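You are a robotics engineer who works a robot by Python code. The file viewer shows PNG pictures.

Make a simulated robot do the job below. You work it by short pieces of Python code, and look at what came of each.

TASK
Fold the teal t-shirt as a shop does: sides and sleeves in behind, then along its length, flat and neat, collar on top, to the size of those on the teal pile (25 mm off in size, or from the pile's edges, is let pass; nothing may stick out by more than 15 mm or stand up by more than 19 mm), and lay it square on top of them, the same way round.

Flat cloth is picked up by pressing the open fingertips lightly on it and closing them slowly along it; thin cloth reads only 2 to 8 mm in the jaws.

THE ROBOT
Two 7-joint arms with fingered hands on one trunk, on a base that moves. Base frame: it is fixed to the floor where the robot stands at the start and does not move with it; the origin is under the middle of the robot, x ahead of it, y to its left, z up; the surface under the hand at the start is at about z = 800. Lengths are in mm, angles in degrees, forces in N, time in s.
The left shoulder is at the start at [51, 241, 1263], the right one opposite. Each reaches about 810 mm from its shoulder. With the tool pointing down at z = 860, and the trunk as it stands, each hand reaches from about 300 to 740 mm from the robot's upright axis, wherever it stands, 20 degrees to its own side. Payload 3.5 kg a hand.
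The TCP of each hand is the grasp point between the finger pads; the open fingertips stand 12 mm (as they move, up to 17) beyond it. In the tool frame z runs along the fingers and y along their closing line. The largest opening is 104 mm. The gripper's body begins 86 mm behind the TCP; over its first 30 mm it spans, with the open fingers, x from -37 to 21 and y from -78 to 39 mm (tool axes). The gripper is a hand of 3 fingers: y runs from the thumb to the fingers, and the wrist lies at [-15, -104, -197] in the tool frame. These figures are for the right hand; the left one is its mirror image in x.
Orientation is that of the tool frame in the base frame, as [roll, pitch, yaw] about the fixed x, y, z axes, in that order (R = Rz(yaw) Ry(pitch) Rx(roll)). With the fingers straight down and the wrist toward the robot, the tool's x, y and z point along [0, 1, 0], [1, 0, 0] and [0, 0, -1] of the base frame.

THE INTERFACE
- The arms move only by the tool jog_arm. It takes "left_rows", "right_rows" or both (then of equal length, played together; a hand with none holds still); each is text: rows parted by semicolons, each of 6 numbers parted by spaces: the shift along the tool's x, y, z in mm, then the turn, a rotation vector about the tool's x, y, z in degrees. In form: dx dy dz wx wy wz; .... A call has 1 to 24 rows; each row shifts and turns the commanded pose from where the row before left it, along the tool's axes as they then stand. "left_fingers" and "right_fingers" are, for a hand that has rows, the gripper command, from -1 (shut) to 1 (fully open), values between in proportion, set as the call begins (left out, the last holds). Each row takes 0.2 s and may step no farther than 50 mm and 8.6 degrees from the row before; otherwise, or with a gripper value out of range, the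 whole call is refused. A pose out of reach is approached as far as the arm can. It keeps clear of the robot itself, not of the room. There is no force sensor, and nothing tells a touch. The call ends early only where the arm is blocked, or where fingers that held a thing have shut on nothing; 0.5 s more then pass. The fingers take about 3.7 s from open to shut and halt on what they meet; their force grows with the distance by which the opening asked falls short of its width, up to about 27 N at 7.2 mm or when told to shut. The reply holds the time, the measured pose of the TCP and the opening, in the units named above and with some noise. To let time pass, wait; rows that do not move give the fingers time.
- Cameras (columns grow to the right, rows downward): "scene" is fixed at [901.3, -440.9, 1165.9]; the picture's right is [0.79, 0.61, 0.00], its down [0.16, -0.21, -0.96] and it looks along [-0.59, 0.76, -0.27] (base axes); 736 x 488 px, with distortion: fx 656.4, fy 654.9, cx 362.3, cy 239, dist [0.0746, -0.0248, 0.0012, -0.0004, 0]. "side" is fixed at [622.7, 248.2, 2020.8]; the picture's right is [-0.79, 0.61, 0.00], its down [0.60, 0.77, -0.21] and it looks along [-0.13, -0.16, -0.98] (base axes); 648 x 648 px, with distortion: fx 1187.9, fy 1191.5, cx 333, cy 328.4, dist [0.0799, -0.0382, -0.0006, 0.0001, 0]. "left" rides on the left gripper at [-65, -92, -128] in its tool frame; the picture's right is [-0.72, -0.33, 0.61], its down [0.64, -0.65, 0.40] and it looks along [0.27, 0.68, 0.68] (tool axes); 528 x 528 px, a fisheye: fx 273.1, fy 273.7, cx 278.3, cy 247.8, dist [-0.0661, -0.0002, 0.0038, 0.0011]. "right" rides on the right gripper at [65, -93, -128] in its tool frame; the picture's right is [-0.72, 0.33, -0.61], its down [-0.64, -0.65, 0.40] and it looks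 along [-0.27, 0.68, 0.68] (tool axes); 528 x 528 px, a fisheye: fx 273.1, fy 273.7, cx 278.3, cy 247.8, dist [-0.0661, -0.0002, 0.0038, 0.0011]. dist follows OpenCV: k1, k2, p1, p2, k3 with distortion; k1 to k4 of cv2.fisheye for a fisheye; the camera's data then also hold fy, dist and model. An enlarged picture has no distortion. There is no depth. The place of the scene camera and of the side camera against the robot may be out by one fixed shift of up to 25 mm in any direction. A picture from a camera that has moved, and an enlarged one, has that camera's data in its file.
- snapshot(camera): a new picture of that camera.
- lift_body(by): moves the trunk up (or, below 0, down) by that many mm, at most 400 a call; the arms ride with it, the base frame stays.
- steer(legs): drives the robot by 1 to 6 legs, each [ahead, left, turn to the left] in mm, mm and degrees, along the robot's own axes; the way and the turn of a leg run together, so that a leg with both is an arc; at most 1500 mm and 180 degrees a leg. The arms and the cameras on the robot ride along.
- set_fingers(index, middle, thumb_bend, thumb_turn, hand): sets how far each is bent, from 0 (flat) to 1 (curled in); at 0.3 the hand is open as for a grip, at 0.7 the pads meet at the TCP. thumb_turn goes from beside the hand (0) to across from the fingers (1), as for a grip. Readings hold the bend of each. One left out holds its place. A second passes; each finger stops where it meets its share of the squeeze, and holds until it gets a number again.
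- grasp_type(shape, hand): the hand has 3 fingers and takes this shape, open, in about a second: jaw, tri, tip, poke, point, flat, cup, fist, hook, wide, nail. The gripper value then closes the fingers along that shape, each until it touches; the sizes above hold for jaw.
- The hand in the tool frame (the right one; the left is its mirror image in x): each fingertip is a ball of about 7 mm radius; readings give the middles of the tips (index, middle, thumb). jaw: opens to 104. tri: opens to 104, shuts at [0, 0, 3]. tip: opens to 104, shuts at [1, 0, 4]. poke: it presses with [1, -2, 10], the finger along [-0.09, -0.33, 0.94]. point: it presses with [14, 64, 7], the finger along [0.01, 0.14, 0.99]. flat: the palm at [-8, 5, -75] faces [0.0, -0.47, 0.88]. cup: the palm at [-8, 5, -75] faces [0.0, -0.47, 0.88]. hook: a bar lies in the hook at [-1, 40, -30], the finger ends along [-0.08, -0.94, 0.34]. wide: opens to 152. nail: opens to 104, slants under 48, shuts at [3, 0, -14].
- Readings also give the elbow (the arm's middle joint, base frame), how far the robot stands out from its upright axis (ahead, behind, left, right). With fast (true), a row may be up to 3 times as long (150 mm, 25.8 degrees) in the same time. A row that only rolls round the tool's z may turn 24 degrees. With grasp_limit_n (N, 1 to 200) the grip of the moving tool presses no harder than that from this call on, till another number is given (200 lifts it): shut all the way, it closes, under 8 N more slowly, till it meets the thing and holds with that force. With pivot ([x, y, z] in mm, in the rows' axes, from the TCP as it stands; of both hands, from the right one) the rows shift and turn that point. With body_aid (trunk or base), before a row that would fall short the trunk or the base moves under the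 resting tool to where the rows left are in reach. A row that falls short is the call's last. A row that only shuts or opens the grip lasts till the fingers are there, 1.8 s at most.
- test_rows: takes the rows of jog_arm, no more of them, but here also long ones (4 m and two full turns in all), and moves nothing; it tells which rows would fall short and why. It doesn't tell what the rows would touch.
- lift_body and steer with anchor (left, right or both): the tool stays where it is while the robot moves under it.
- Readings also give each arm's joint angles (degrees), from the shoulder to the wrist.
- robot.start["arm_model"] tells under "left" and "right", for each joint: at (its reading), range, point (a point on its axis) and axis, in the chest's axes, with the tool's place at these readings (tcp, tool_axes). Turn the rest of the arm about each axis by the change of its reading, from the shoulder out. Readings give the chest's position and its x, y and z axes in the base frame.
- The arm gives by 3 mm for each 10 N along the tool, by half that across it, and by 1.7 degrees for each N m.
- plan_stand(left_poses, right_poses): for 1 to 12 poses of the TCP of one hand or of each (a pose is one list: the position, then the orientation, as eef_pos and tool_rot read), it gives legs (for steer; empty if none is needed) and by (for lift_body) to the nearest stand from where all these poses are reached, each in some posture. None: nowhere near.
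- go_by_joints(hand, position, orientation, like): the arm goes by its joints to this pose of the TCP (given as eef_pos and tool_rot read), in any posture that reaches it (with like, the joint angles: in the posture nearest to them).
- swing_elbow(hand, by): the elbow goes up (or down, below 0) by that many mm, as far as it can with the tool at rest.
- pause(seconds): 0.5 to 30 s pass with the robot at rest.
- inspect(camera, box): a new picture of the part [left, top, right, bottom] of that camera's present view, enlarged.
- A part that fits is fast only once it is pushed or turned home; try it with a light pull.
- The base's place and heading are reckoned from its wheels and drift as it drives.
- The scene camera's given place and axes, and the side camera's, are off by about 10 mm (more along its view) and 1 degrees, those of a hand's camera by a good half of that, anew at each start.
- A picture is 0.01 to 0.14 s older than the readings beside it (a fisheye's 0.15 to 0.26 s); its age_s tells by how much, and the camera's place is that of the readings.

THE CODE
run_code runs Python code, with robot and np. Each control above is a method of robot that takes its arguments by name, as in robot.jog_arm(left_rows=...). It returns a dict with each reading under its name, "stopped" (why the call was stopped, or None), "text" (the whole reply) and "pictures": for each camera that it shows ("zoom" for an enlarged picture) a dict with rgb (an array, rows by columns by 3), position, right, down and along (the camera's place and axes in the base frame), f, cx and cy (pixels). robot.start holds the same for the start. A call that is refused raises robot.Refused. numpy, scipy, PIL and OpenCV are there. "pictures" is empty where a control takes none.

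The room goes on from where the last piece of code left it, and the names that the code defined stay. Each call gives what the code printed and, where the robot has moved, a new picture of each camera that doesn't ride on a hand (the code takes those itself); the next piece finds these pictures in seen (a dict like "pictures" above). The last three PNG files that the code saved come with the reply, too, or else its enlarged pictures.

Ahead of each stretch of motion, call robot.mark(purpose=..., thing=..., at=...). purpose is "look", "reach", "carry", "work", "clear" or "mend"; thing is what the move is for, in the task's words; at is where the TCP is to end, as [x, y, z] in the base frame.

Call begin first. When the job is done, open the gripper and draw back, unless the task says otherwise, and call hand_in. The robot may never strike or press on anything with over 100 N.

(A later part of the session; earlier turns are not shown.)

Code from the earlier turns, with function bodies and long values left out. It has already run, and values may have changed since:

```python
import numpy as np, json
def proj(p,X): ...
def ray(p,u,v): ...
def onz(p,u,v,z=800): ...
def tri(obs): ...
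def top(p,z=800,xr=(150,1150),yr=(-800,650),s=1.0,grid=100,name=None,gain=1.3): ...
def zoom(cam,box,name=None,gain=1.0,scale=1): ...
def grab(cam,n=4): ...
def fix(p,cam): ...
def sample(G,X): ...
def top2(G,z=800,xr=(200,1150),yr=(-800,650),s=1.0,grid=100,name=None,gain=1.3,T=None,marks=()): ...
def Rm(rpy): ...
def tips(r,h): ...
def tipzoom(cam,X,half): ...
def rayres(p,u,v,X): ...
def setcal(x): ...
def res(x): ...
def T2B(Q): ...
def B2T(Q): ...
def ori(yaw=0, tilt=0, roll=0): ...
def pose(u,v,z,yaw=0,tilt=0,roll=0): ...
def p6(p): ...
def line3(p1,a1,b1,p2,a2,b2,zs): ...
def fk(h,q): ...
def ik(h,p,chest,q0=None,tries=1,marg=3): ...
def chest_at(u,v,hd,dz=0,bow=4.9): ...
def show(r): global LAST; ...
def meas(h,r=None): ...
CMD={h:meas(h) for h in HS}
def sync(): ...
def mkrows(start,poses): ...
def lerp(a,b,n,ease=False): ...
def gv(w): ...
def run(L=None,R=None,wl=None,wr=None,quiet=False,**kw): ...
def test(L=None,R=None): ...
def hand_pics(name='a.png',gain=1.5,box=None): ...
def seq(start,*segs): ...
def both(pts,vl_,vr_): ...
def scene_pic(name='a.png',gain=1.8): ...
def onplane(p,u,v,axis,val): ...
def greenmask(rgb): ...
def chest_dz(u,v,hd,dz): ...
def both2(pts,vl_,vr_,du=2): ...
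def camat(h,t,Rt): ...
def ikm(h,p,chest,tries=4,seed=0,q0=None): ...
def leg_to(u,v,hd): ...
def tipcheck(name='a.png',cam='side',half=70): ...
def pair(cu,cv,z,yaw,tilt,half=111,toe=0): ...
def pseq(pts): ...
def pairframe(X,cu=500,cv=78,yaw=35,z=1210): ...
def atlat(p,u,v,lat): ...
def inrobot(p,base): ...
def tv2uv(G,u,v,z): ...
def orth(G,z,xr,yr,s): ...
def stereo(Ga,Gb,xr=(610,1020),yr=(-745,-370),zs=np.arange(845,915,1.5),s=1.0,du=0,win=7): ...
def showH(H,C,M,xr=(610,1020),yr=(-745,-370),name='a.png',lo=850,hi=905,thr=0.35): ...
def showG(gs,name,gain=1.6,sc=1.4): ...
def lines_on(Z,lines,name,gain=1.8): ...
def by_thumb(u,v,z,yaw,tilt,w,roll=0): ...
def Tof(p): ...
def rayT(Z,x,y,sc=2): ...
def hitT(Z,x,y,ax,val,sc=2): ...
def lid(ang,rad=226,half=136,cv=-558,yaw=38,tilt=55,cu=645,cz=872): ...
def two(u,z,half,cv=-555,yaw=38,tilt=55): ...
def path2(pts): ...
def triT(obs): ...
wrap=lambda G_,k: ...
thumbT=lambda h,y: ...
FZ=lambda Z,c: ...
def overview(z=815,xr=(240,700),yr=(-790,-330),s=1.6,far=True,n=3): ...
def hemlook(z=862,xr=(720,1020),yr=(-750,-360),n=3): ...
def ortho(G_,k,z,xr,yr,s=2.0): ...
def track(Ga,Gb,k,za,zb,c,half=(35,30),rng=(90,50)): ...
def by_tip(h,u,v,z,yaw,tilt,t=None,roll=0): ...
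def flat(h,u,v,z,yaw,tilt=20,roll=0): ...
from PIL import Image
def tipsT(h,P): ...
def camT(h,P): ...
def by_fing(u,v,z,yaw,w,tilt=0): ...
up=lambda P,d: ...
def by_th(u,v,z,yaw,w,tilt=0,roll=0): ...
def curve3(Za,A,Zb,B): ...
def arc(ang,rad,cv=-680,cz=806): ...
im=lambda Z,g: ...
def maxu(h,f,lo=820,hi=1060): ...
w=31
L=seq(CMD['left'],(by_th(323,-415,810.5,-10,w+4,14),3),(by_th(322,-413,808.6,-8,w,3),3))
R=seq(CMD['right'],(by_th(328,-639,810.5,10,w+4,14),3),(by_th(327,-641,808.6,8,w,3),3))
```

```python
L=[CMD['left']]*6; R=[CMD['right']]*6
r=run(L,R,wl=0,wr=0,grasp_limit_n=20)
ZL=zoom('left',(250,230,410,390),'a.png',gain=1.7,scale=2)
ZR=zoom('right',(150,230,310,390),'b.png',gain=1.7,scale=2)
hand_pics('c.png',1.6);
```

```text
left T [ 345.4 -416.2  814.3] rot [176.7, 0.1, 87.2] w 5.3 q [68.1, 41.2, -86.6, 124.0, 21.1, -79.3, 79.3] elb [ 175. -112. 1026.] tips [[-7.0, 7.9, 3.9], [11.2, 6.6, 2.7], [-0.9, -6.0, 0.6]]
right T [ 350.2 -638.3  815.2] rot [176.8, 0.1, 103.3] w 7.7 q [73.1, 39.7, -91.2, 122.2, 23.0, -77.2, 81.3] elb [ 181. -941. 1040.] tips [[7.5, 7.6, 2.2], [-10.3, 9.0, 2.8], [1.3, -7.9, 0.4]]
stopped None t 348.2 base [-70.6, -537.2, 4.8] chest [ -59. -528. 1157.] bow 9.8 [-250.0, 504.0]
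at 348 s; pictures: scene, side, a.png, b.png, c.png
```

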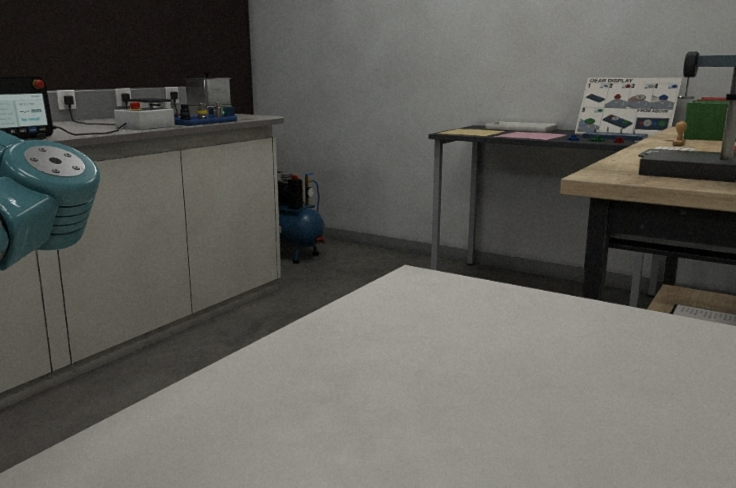

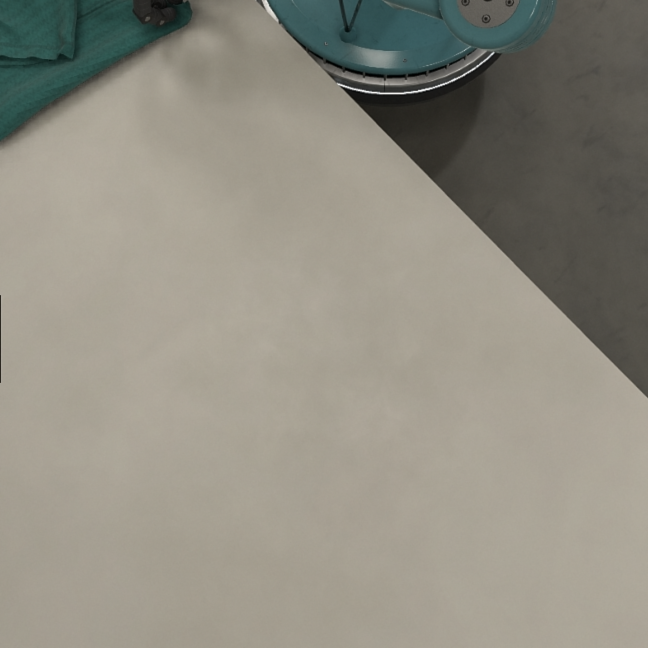

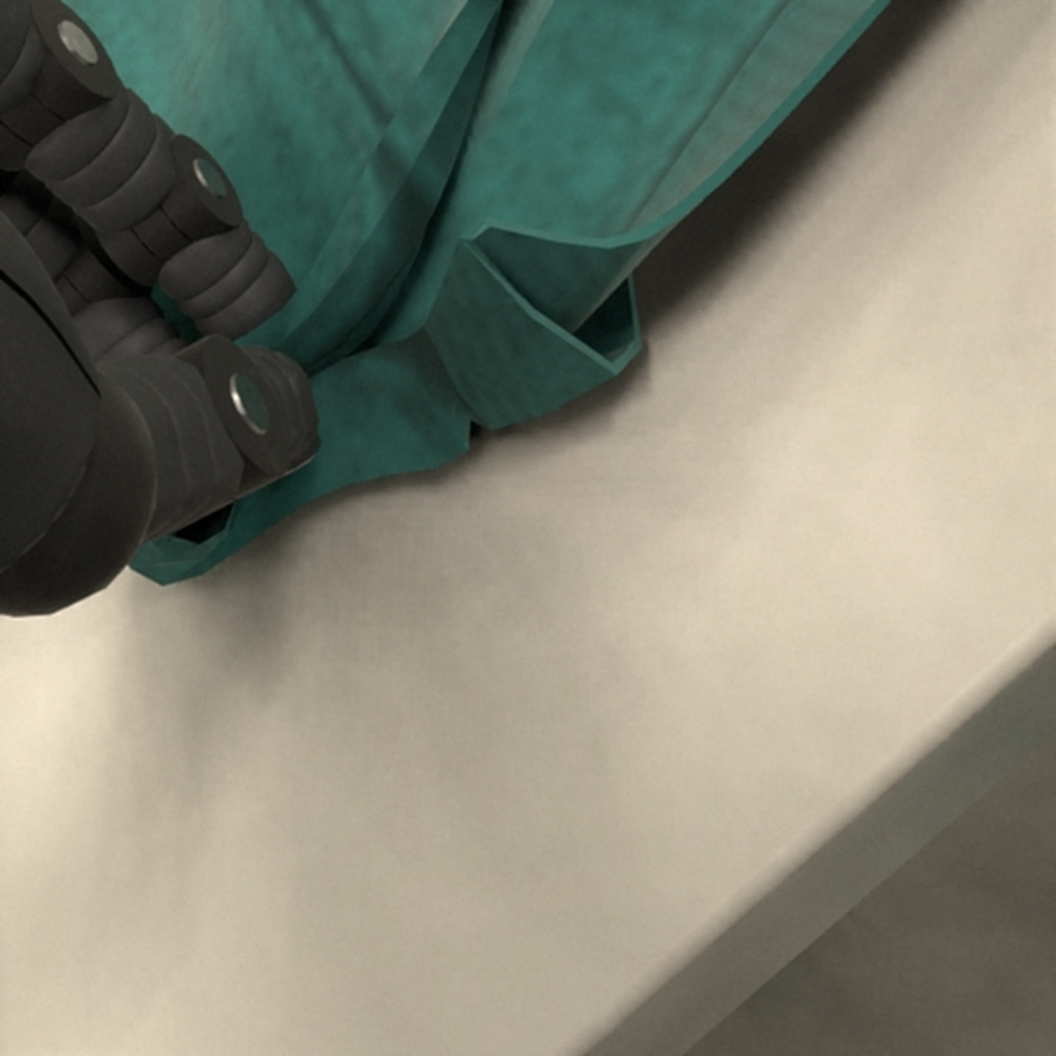

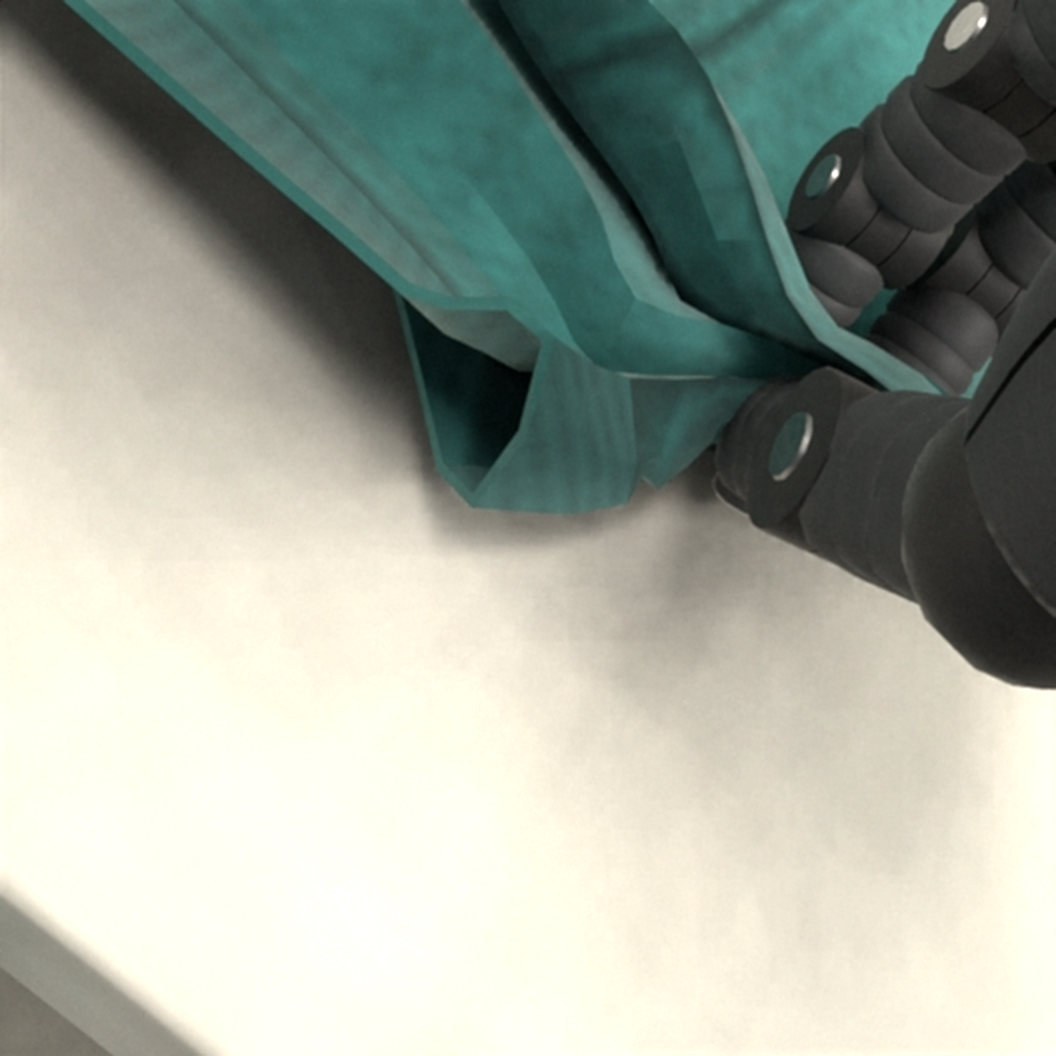

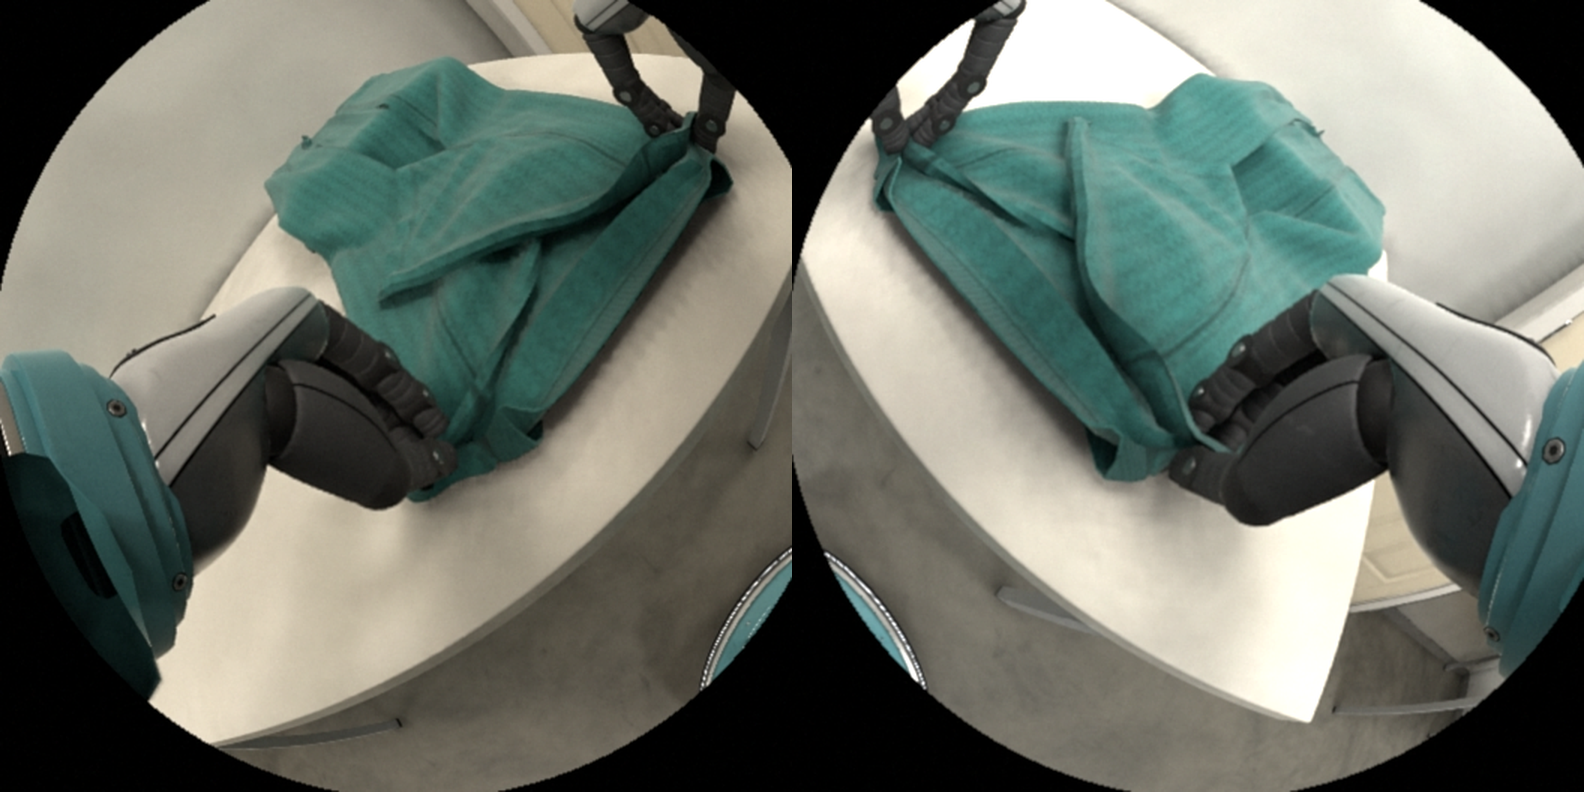

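```python
ZLx=zoom('right',(30,50,130,150),'a.png',gain=1.9,scale=2)
ZRx=zoom('left',(410,45,510,145),'b.png',gain=1.9,scale=2)
Zs=zoom('side',(100,0,220,70),'c.png',gain=1.9,scale=2)
print(tipsT('left',meas('left')),tipsT('right',meas('right')))
```

```text
[[ 352. -424.  811.]
 [ 354. -406.  812.]
 [ 339. -416.  813.]] [[ 357. -630.  813.]
 [ 361. -647.  813.]
 [ 342. -638.  814.]]
at 348 s; pictures: a.png, b.png, c.png
```

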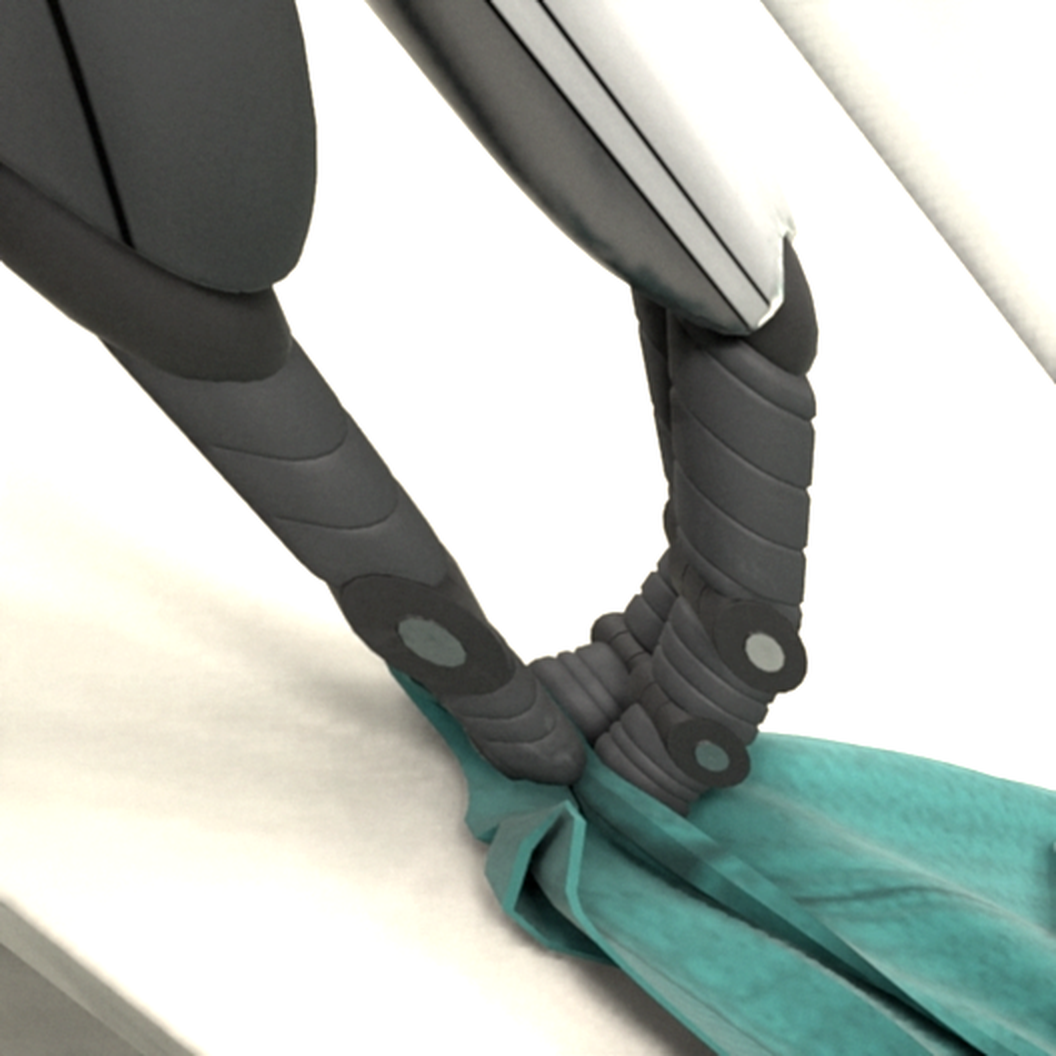

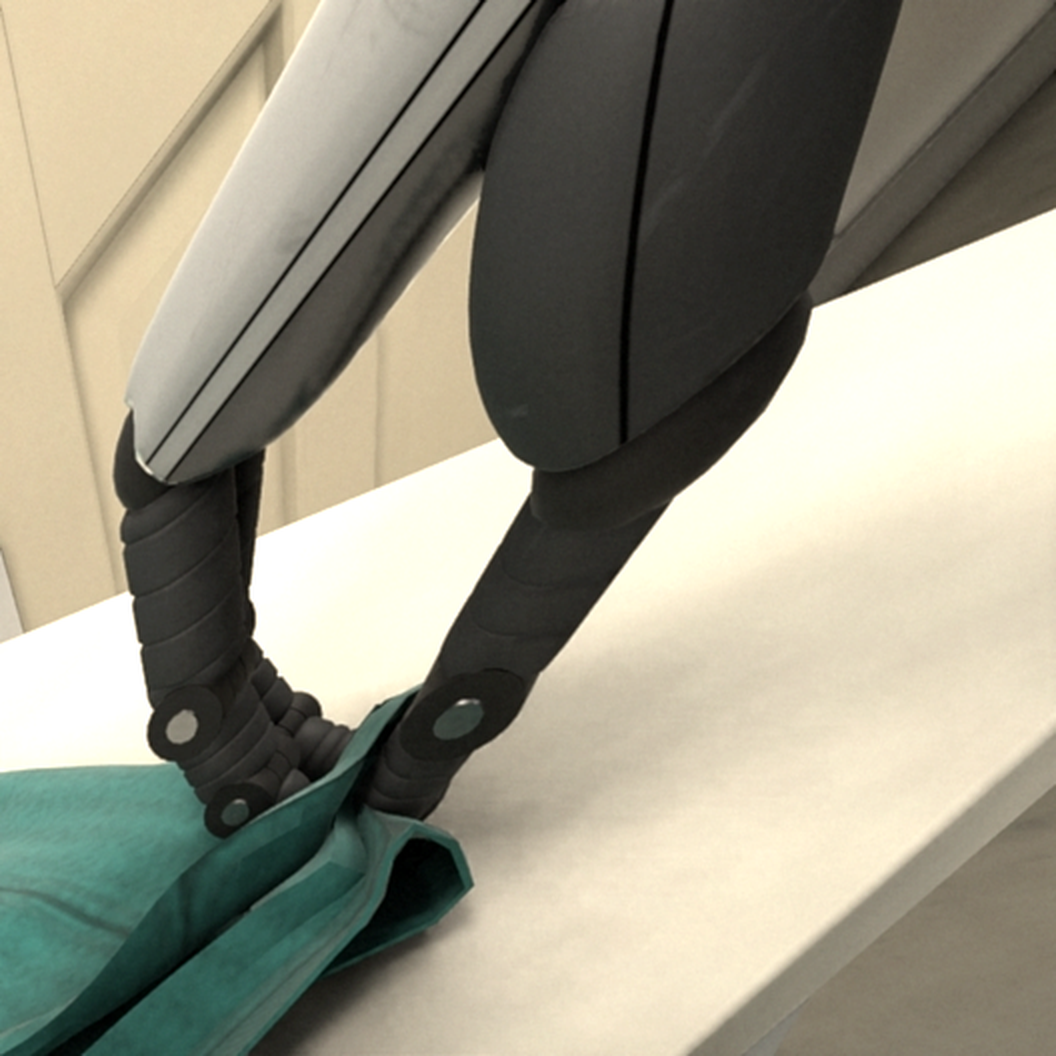

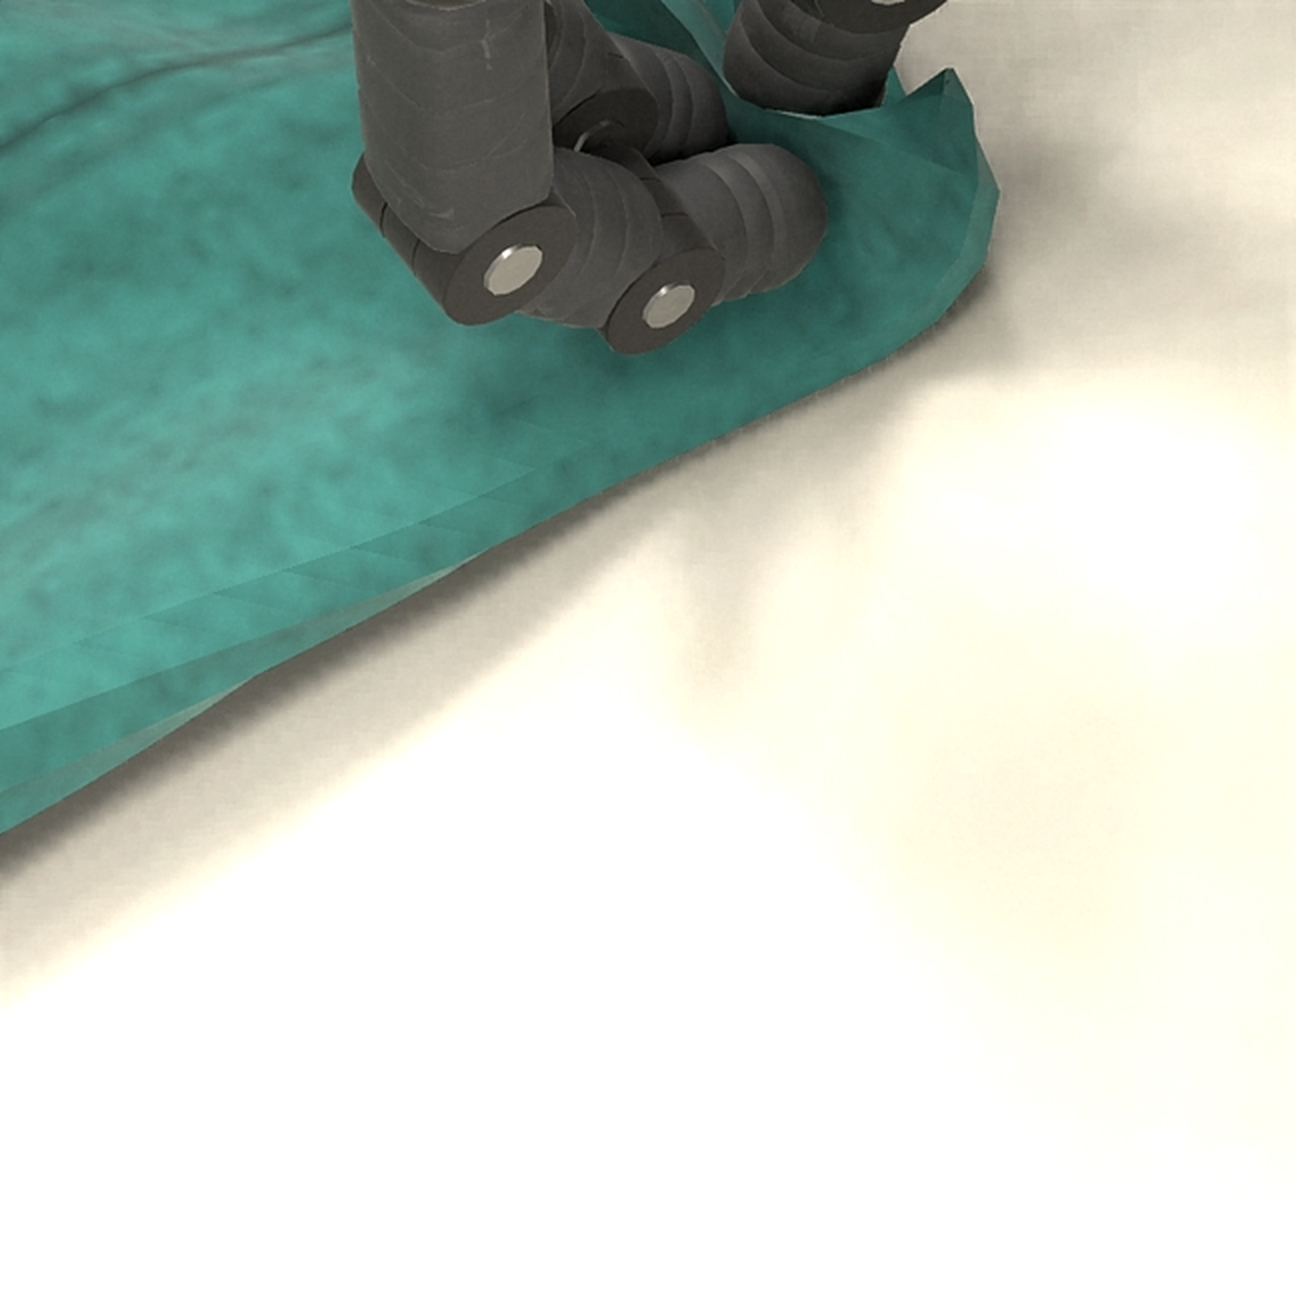

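```python
robot.mark(purpose='work',thing='teal t-shirt (fold along its length)',at=[float(x) for x in T2B([905,-444,885])])
L=seq(CMD['left'],(pose(349,-416,838,-8,6),4))
R=seq(CMD['right'],(pose(354,-638,838,8,6),4))
r=run(L,R)
ZLx=zoom('right',(30,50,130,150),None)
ZRx=zoom('left',(410,45,510,145),None)
ZL=zoom('left',(230,230,410,410),None)
ZR=zoom('right',(150,230,330,410),None)
def quad(Zs,name,gain=1.8,s=700):
    I=Image.new('RGB',(2*s,s*((len(Zs)+1)//2)))
    for k,Z in enumerate(Zs): I.paste(Image.fromarray(np.clip(Z['rgb']*gain,0,255).astype(np.uint8)).resize((s,s),Image.LANCZOS),(s*(k%2),s*(k//2)))
    I.save(name)
quad([ZL,ZR,ZLx,ZRx],'a.png')
hand_pics('c.png',1.6);
```

```text
left T [ 349.5 -415.4  837.8] rot [174.2, 0.1, 87.1] w 5.0 q [69.4, 42.1, -85.0, 126.9, 20.9, -81.1, 79.1] elb [ 175. -108. 1032.] tips [[-2.8, 8.7, 3.7], [11.5, 5.5, 1.4], [0.0, -5.7, 1.3]]
right T [ 354.1 -638.1  837.9] rot [174.3, 0.0, 103.2] w 6.7 q [74.3, 40.6, -89.7, 125.0, 22.7, -79.2, 81.4] elb [ 182. -944. 1047.] tips [[8.3, 8.0, 2.8], [-10.8, 8.7, 3.1], [1.3, -7.9, 0.4]]
stopped None t 349.9 base [-70.6, -537.2, 4.8] chest [ -59. -528. 1157.] bow 9.8 [-250.0, 504.0]
at 350 s; pictures: scene, side, a.png, c.png
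```

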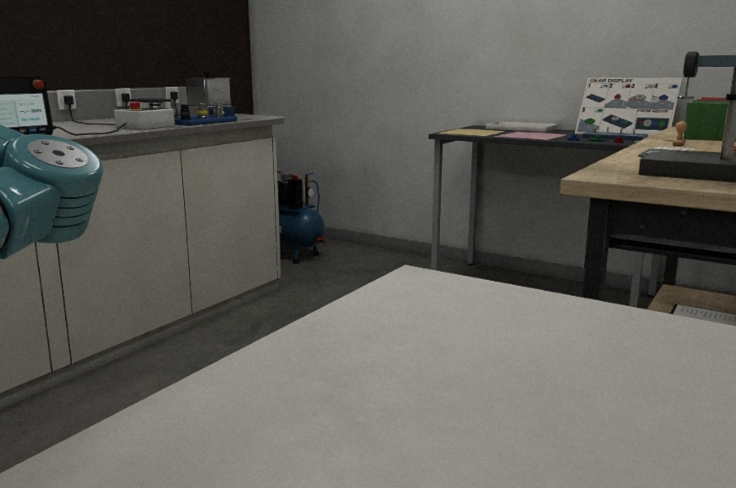

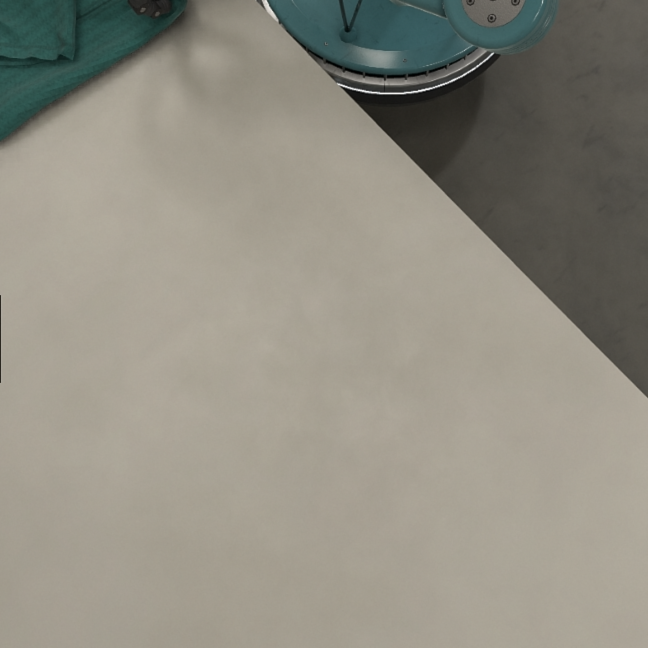

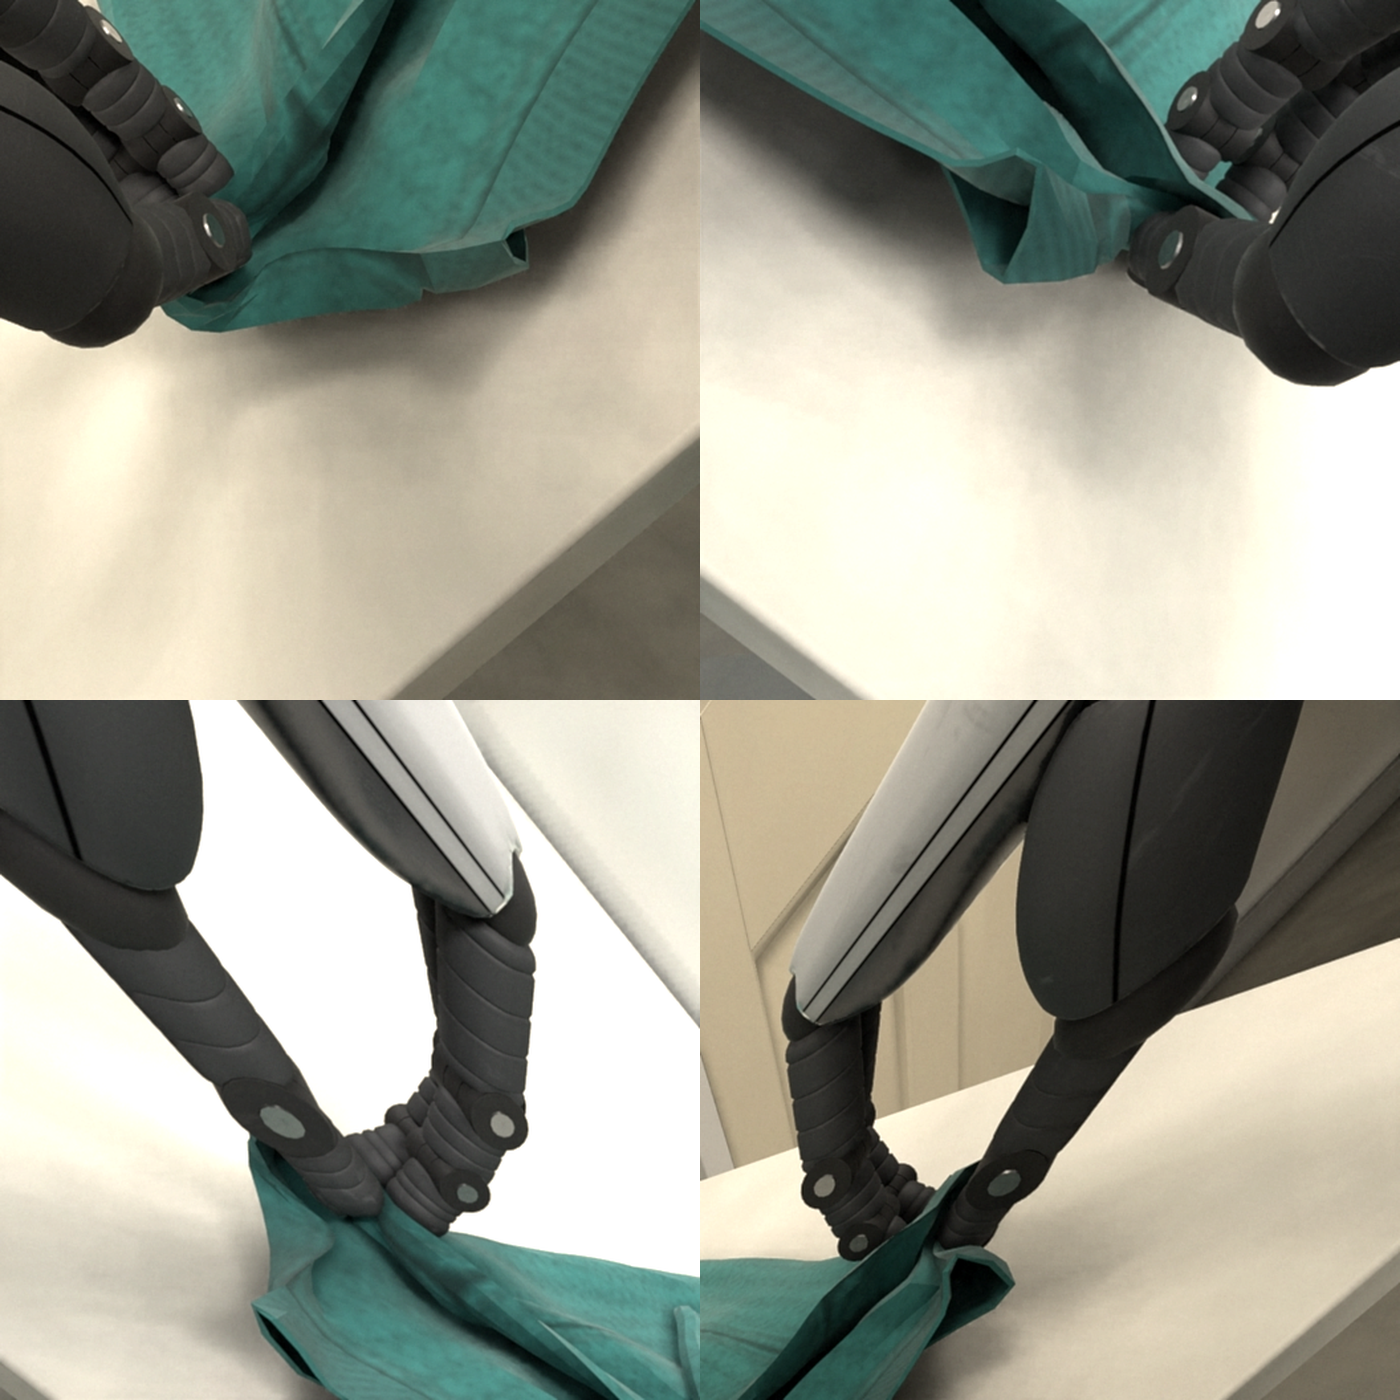

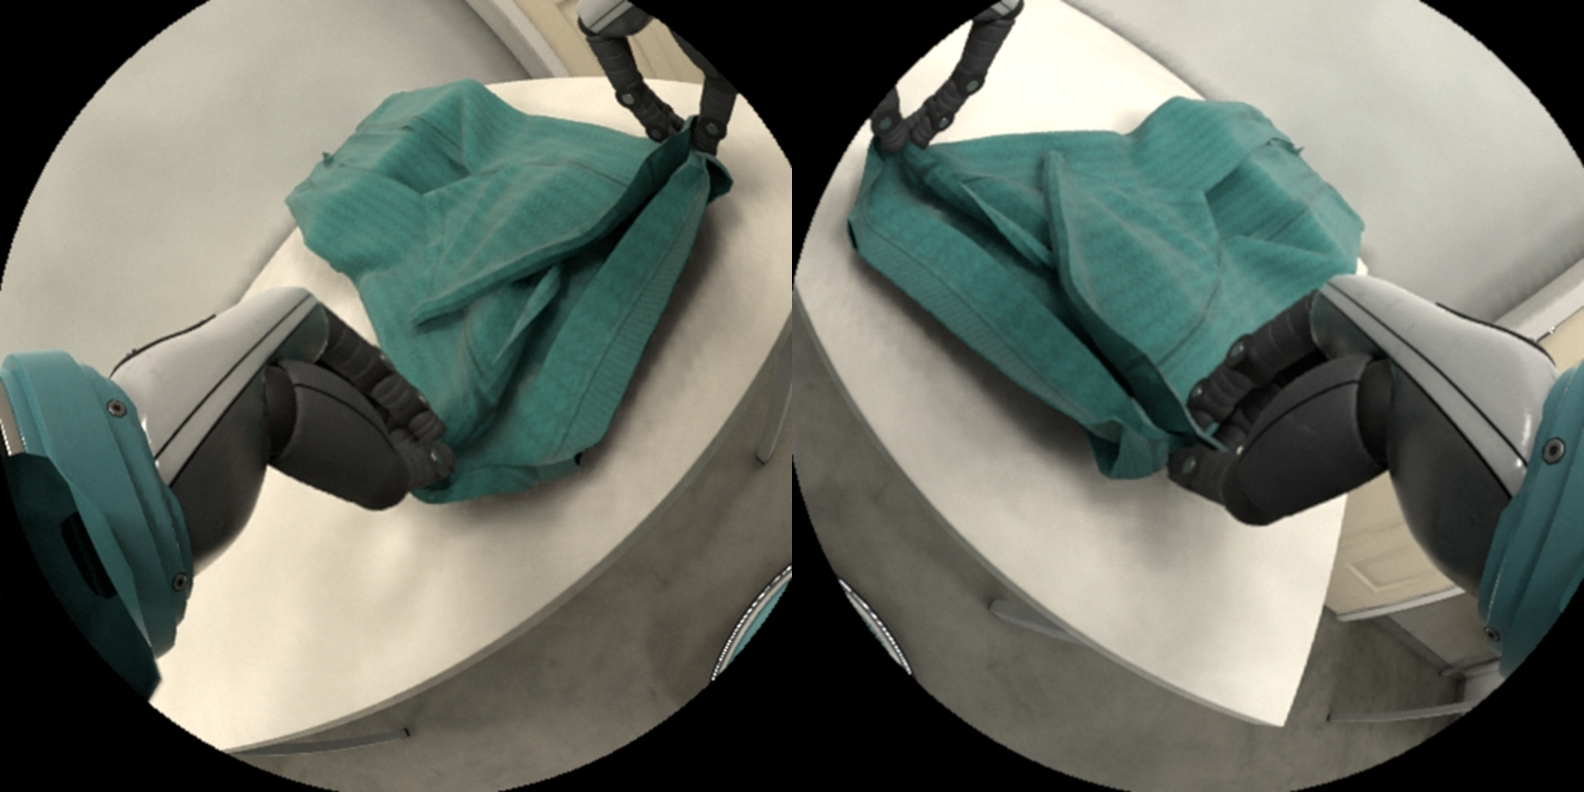

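```python
robot.mark(purpose='mend',thing='teal t-shirt (left shoulder, grip anew)',at=[float(x) for x in T2B([347,-415,812])])
L=seq(CMD['left'],(pose(347,-415,828,-8,2),2),(pose(347,-415,828,-8,2),5))
r=run(L,None,wl=42)
ZLx=zoom('right',(30,60,130,160),None)
ZL=zoom('left',(230,230,410,410),None)
Zs=zoom('side',(120,0,220,100),None)
quad([ZL,ZLx,Zs],'a.png')
print(tipsT('left',meas('left')))
```

```text
left T [ 347.7 -414.5  828.2] rot [178.1, 0.2, 87.1] w 41.0 q [69.6, 41.5, -84.5, 124.6, 25.3, -80.4, 77.5] elb [ 178. -110. 1032.] tips [[-5.1, 27.8, 4.3], [10.7, 27.5, 3.7], [0.3, -28.7, 3.2]]
right T [ 354.1 -638.2  837.5] rot [174.4, 0.0, 103.2] w 6.7 q [74.2, 40.6, -89.7, 125.0, 22.6, -79.1, 81.4] elb [ 182. -944. 1046.] tips [[8.3, 8.0, 2.8], [-10.8, 8.7, 3.1], [1.3, -7.9, 0.4]]
stopped None t 351.5 base [-70.6, -537.2, 4.8] chest [ -59. -528. 1157.] bow 9.8 [-250.0, 504.0]
[[ 375. -423.  825.]
 [ 376. -408.  825.]
 [ 319. -410.  824.]]
at 352 s; pictures: scene, side, a.png
```

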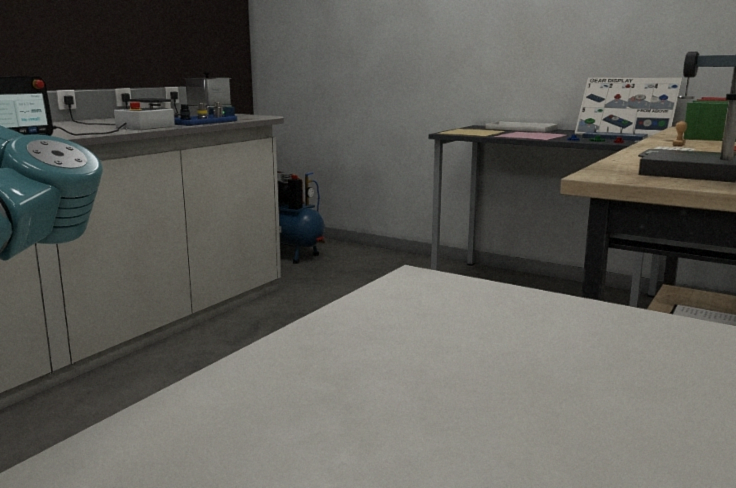

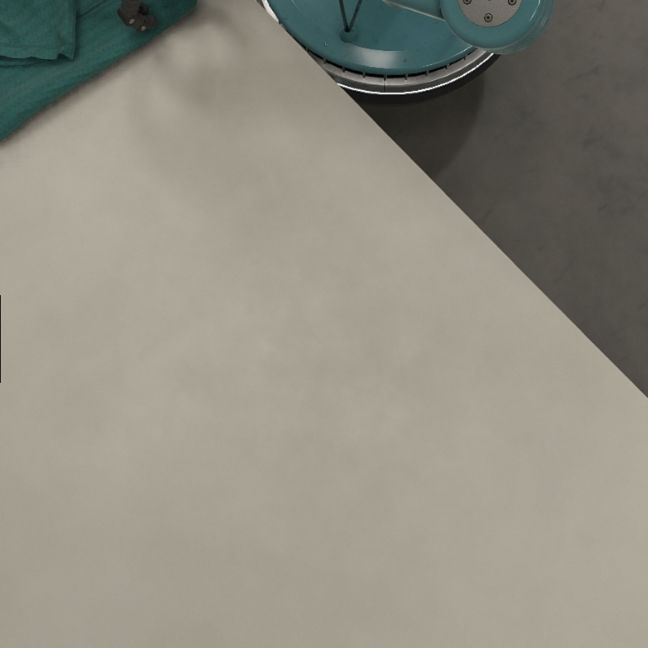

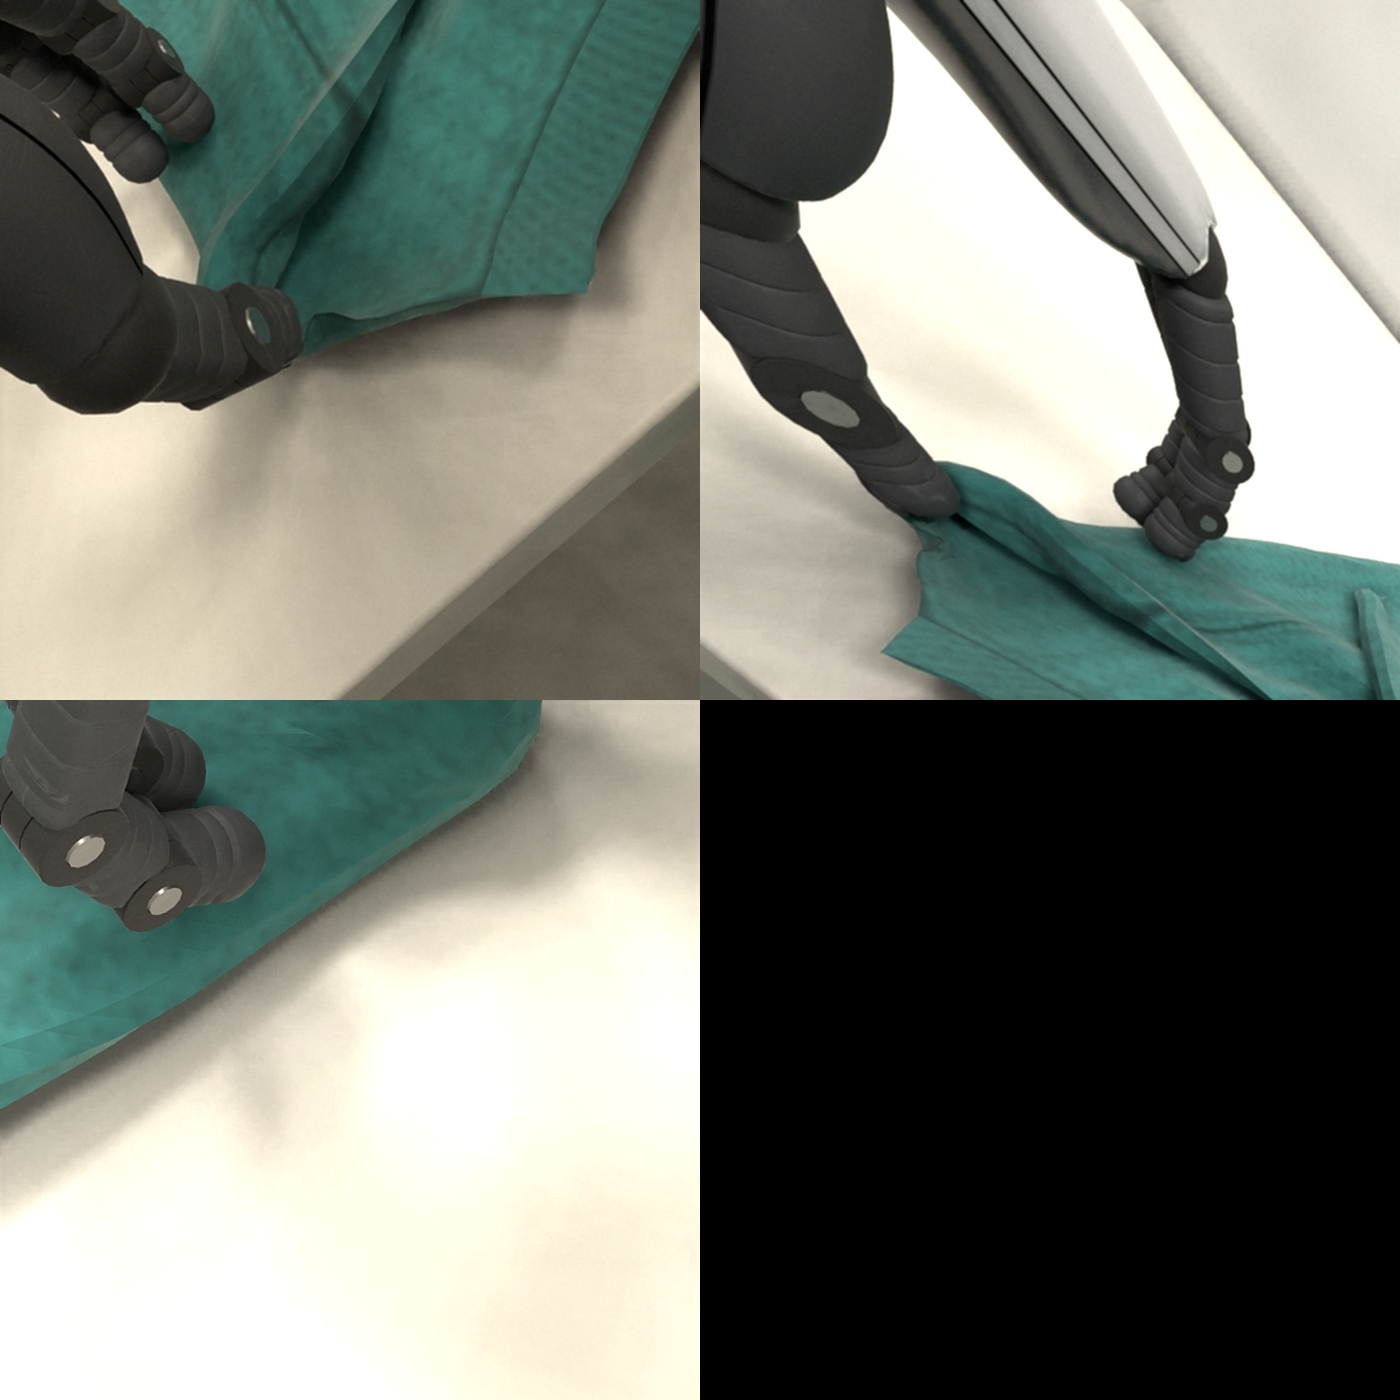

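```python
sc=700/528
for p in [(308,355),(350,337),(400,320),(484,297),(588,293),(200,280),(197,240),(170,195)]:
    print(p,hitT(ZL,*p,2,805,sc),hitT(ZL,*p,2,812,sc))
print()
for p in [(205,515),(222,545),(217,570),(222,615),(183,653),(245,462)]:
    print(p,hitT(ZLx,*p,2,805,sc),hitT(ZLx,*p,2,812,sc))
print(triT([(ZL,588,293,sc),(ZLx,183,653,sc)]),triT([(ZL,484,297,sc),(ZLx,222,615,sc)]),triT([(ZL,318,314,sc),(ZLx,238,543,sc)]))
```

```text
(308, 355) [ 319. -414.  805.] [ 316. -417.  812.]
(350, 337) [ 316. -423.  805.] [ 312. -425.  812.]
(400, 320) [ 312. -433.  805.] [ 308. -435.  812.]
(484, 297) [ 304. -448.  805.] [ 301. -449.  812.]
(588, 293) [ 293. -461.  805.] [ 291. -461.  812.]
(200, 280) [ 350. -402.  805.] [ 345. -405.  812.]
(197, 240) [ 359. -406.  805.] [ 353. -409.  812.]
(170, 195) [ 375. -406.  805.] [ 369. -409.  812.]

(205, 515) [ 316. -401.  805.] [ 313. -410.  812.]
(222, 545) [ 313. -412.  805.] [ 310. -420.  812.]
(217, 570) [ 307. -422.  805.] [ 304. -429.  812.]
(222, 615) [ 299. -437.  805.] [ 296. -444.  812.]
(183, 653) [ 286. -449.  805.] [ 283. -455.  812.]
(245, 462) [ 339. -376.  805.] [ 334. -386.  812.]
(array([ 284., -462.,  821.]), [3.4, 3.4]) (array([ 296., -450.,  819.]), [2.4, 2.4]) (array([ 313., -425.,  819.]), [2.8, 2.8])
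at 352 s; pictures: none, as the robot has not moved
```

```python
L=seq(CMD['left'],(pose(335,-416,824,-8,2),2),(pose(334,-416,811.8,-8,2),3))
r=run(L,None,quiet=True)
print(tipsT('left',meas('left')),r['left_gripper_width'])
r=run([CMD['left']]*9,None,wl=0,grasp_limit_n=20)
ZLx=zoom('right',(30,60,130,160),None)
ZL=zoom('left',(230,230,410,410),None)
quad([ZL,ZLx],'a.png')
print(tipsT('left',meas('left')))
```

```text
[[ 362. -425.  811.]
 [ 364. -409.  811.]
 [ 307. -412.  809.]] 41.3
left T [ 335.3 -416.   814.7] rot [177.8, 0.3, 87.2] w 0.0 q [67.0, 41.5, -85.6, 125.6, 21.7, -80.6, 79.1] elb [ 172. -111. 1023.] tips [[-7.3, 3.6, 4.1], [11.7, 4.3, 3.2], [-1.2, -11.0, 2.8]]
right T [ 353.9 -638.3  837.7] rot [174.4, 0.0, 103.2] w 6.7 q [74.2, 40.6, -89.7, 125.0, 22.6, -79.1, 81.4] elb [ 182. -944. 1046.] tips [[8.3, 8.0, 2.8], [-10.8, 8.7, 3.1], [1.3, -7.9, 0.4]]
stopped None t 356.5 base [-70.6, -537.2, 4.8] chest [ -59. -528. 1157.] bow 9.8 [-250.0, 504.0]
[[ 338. -424.  811.]
 [ 341. -405.  812.]
 [ 324. -416.  811.]]
at 357 s; pictures: scene, side, a.png
```

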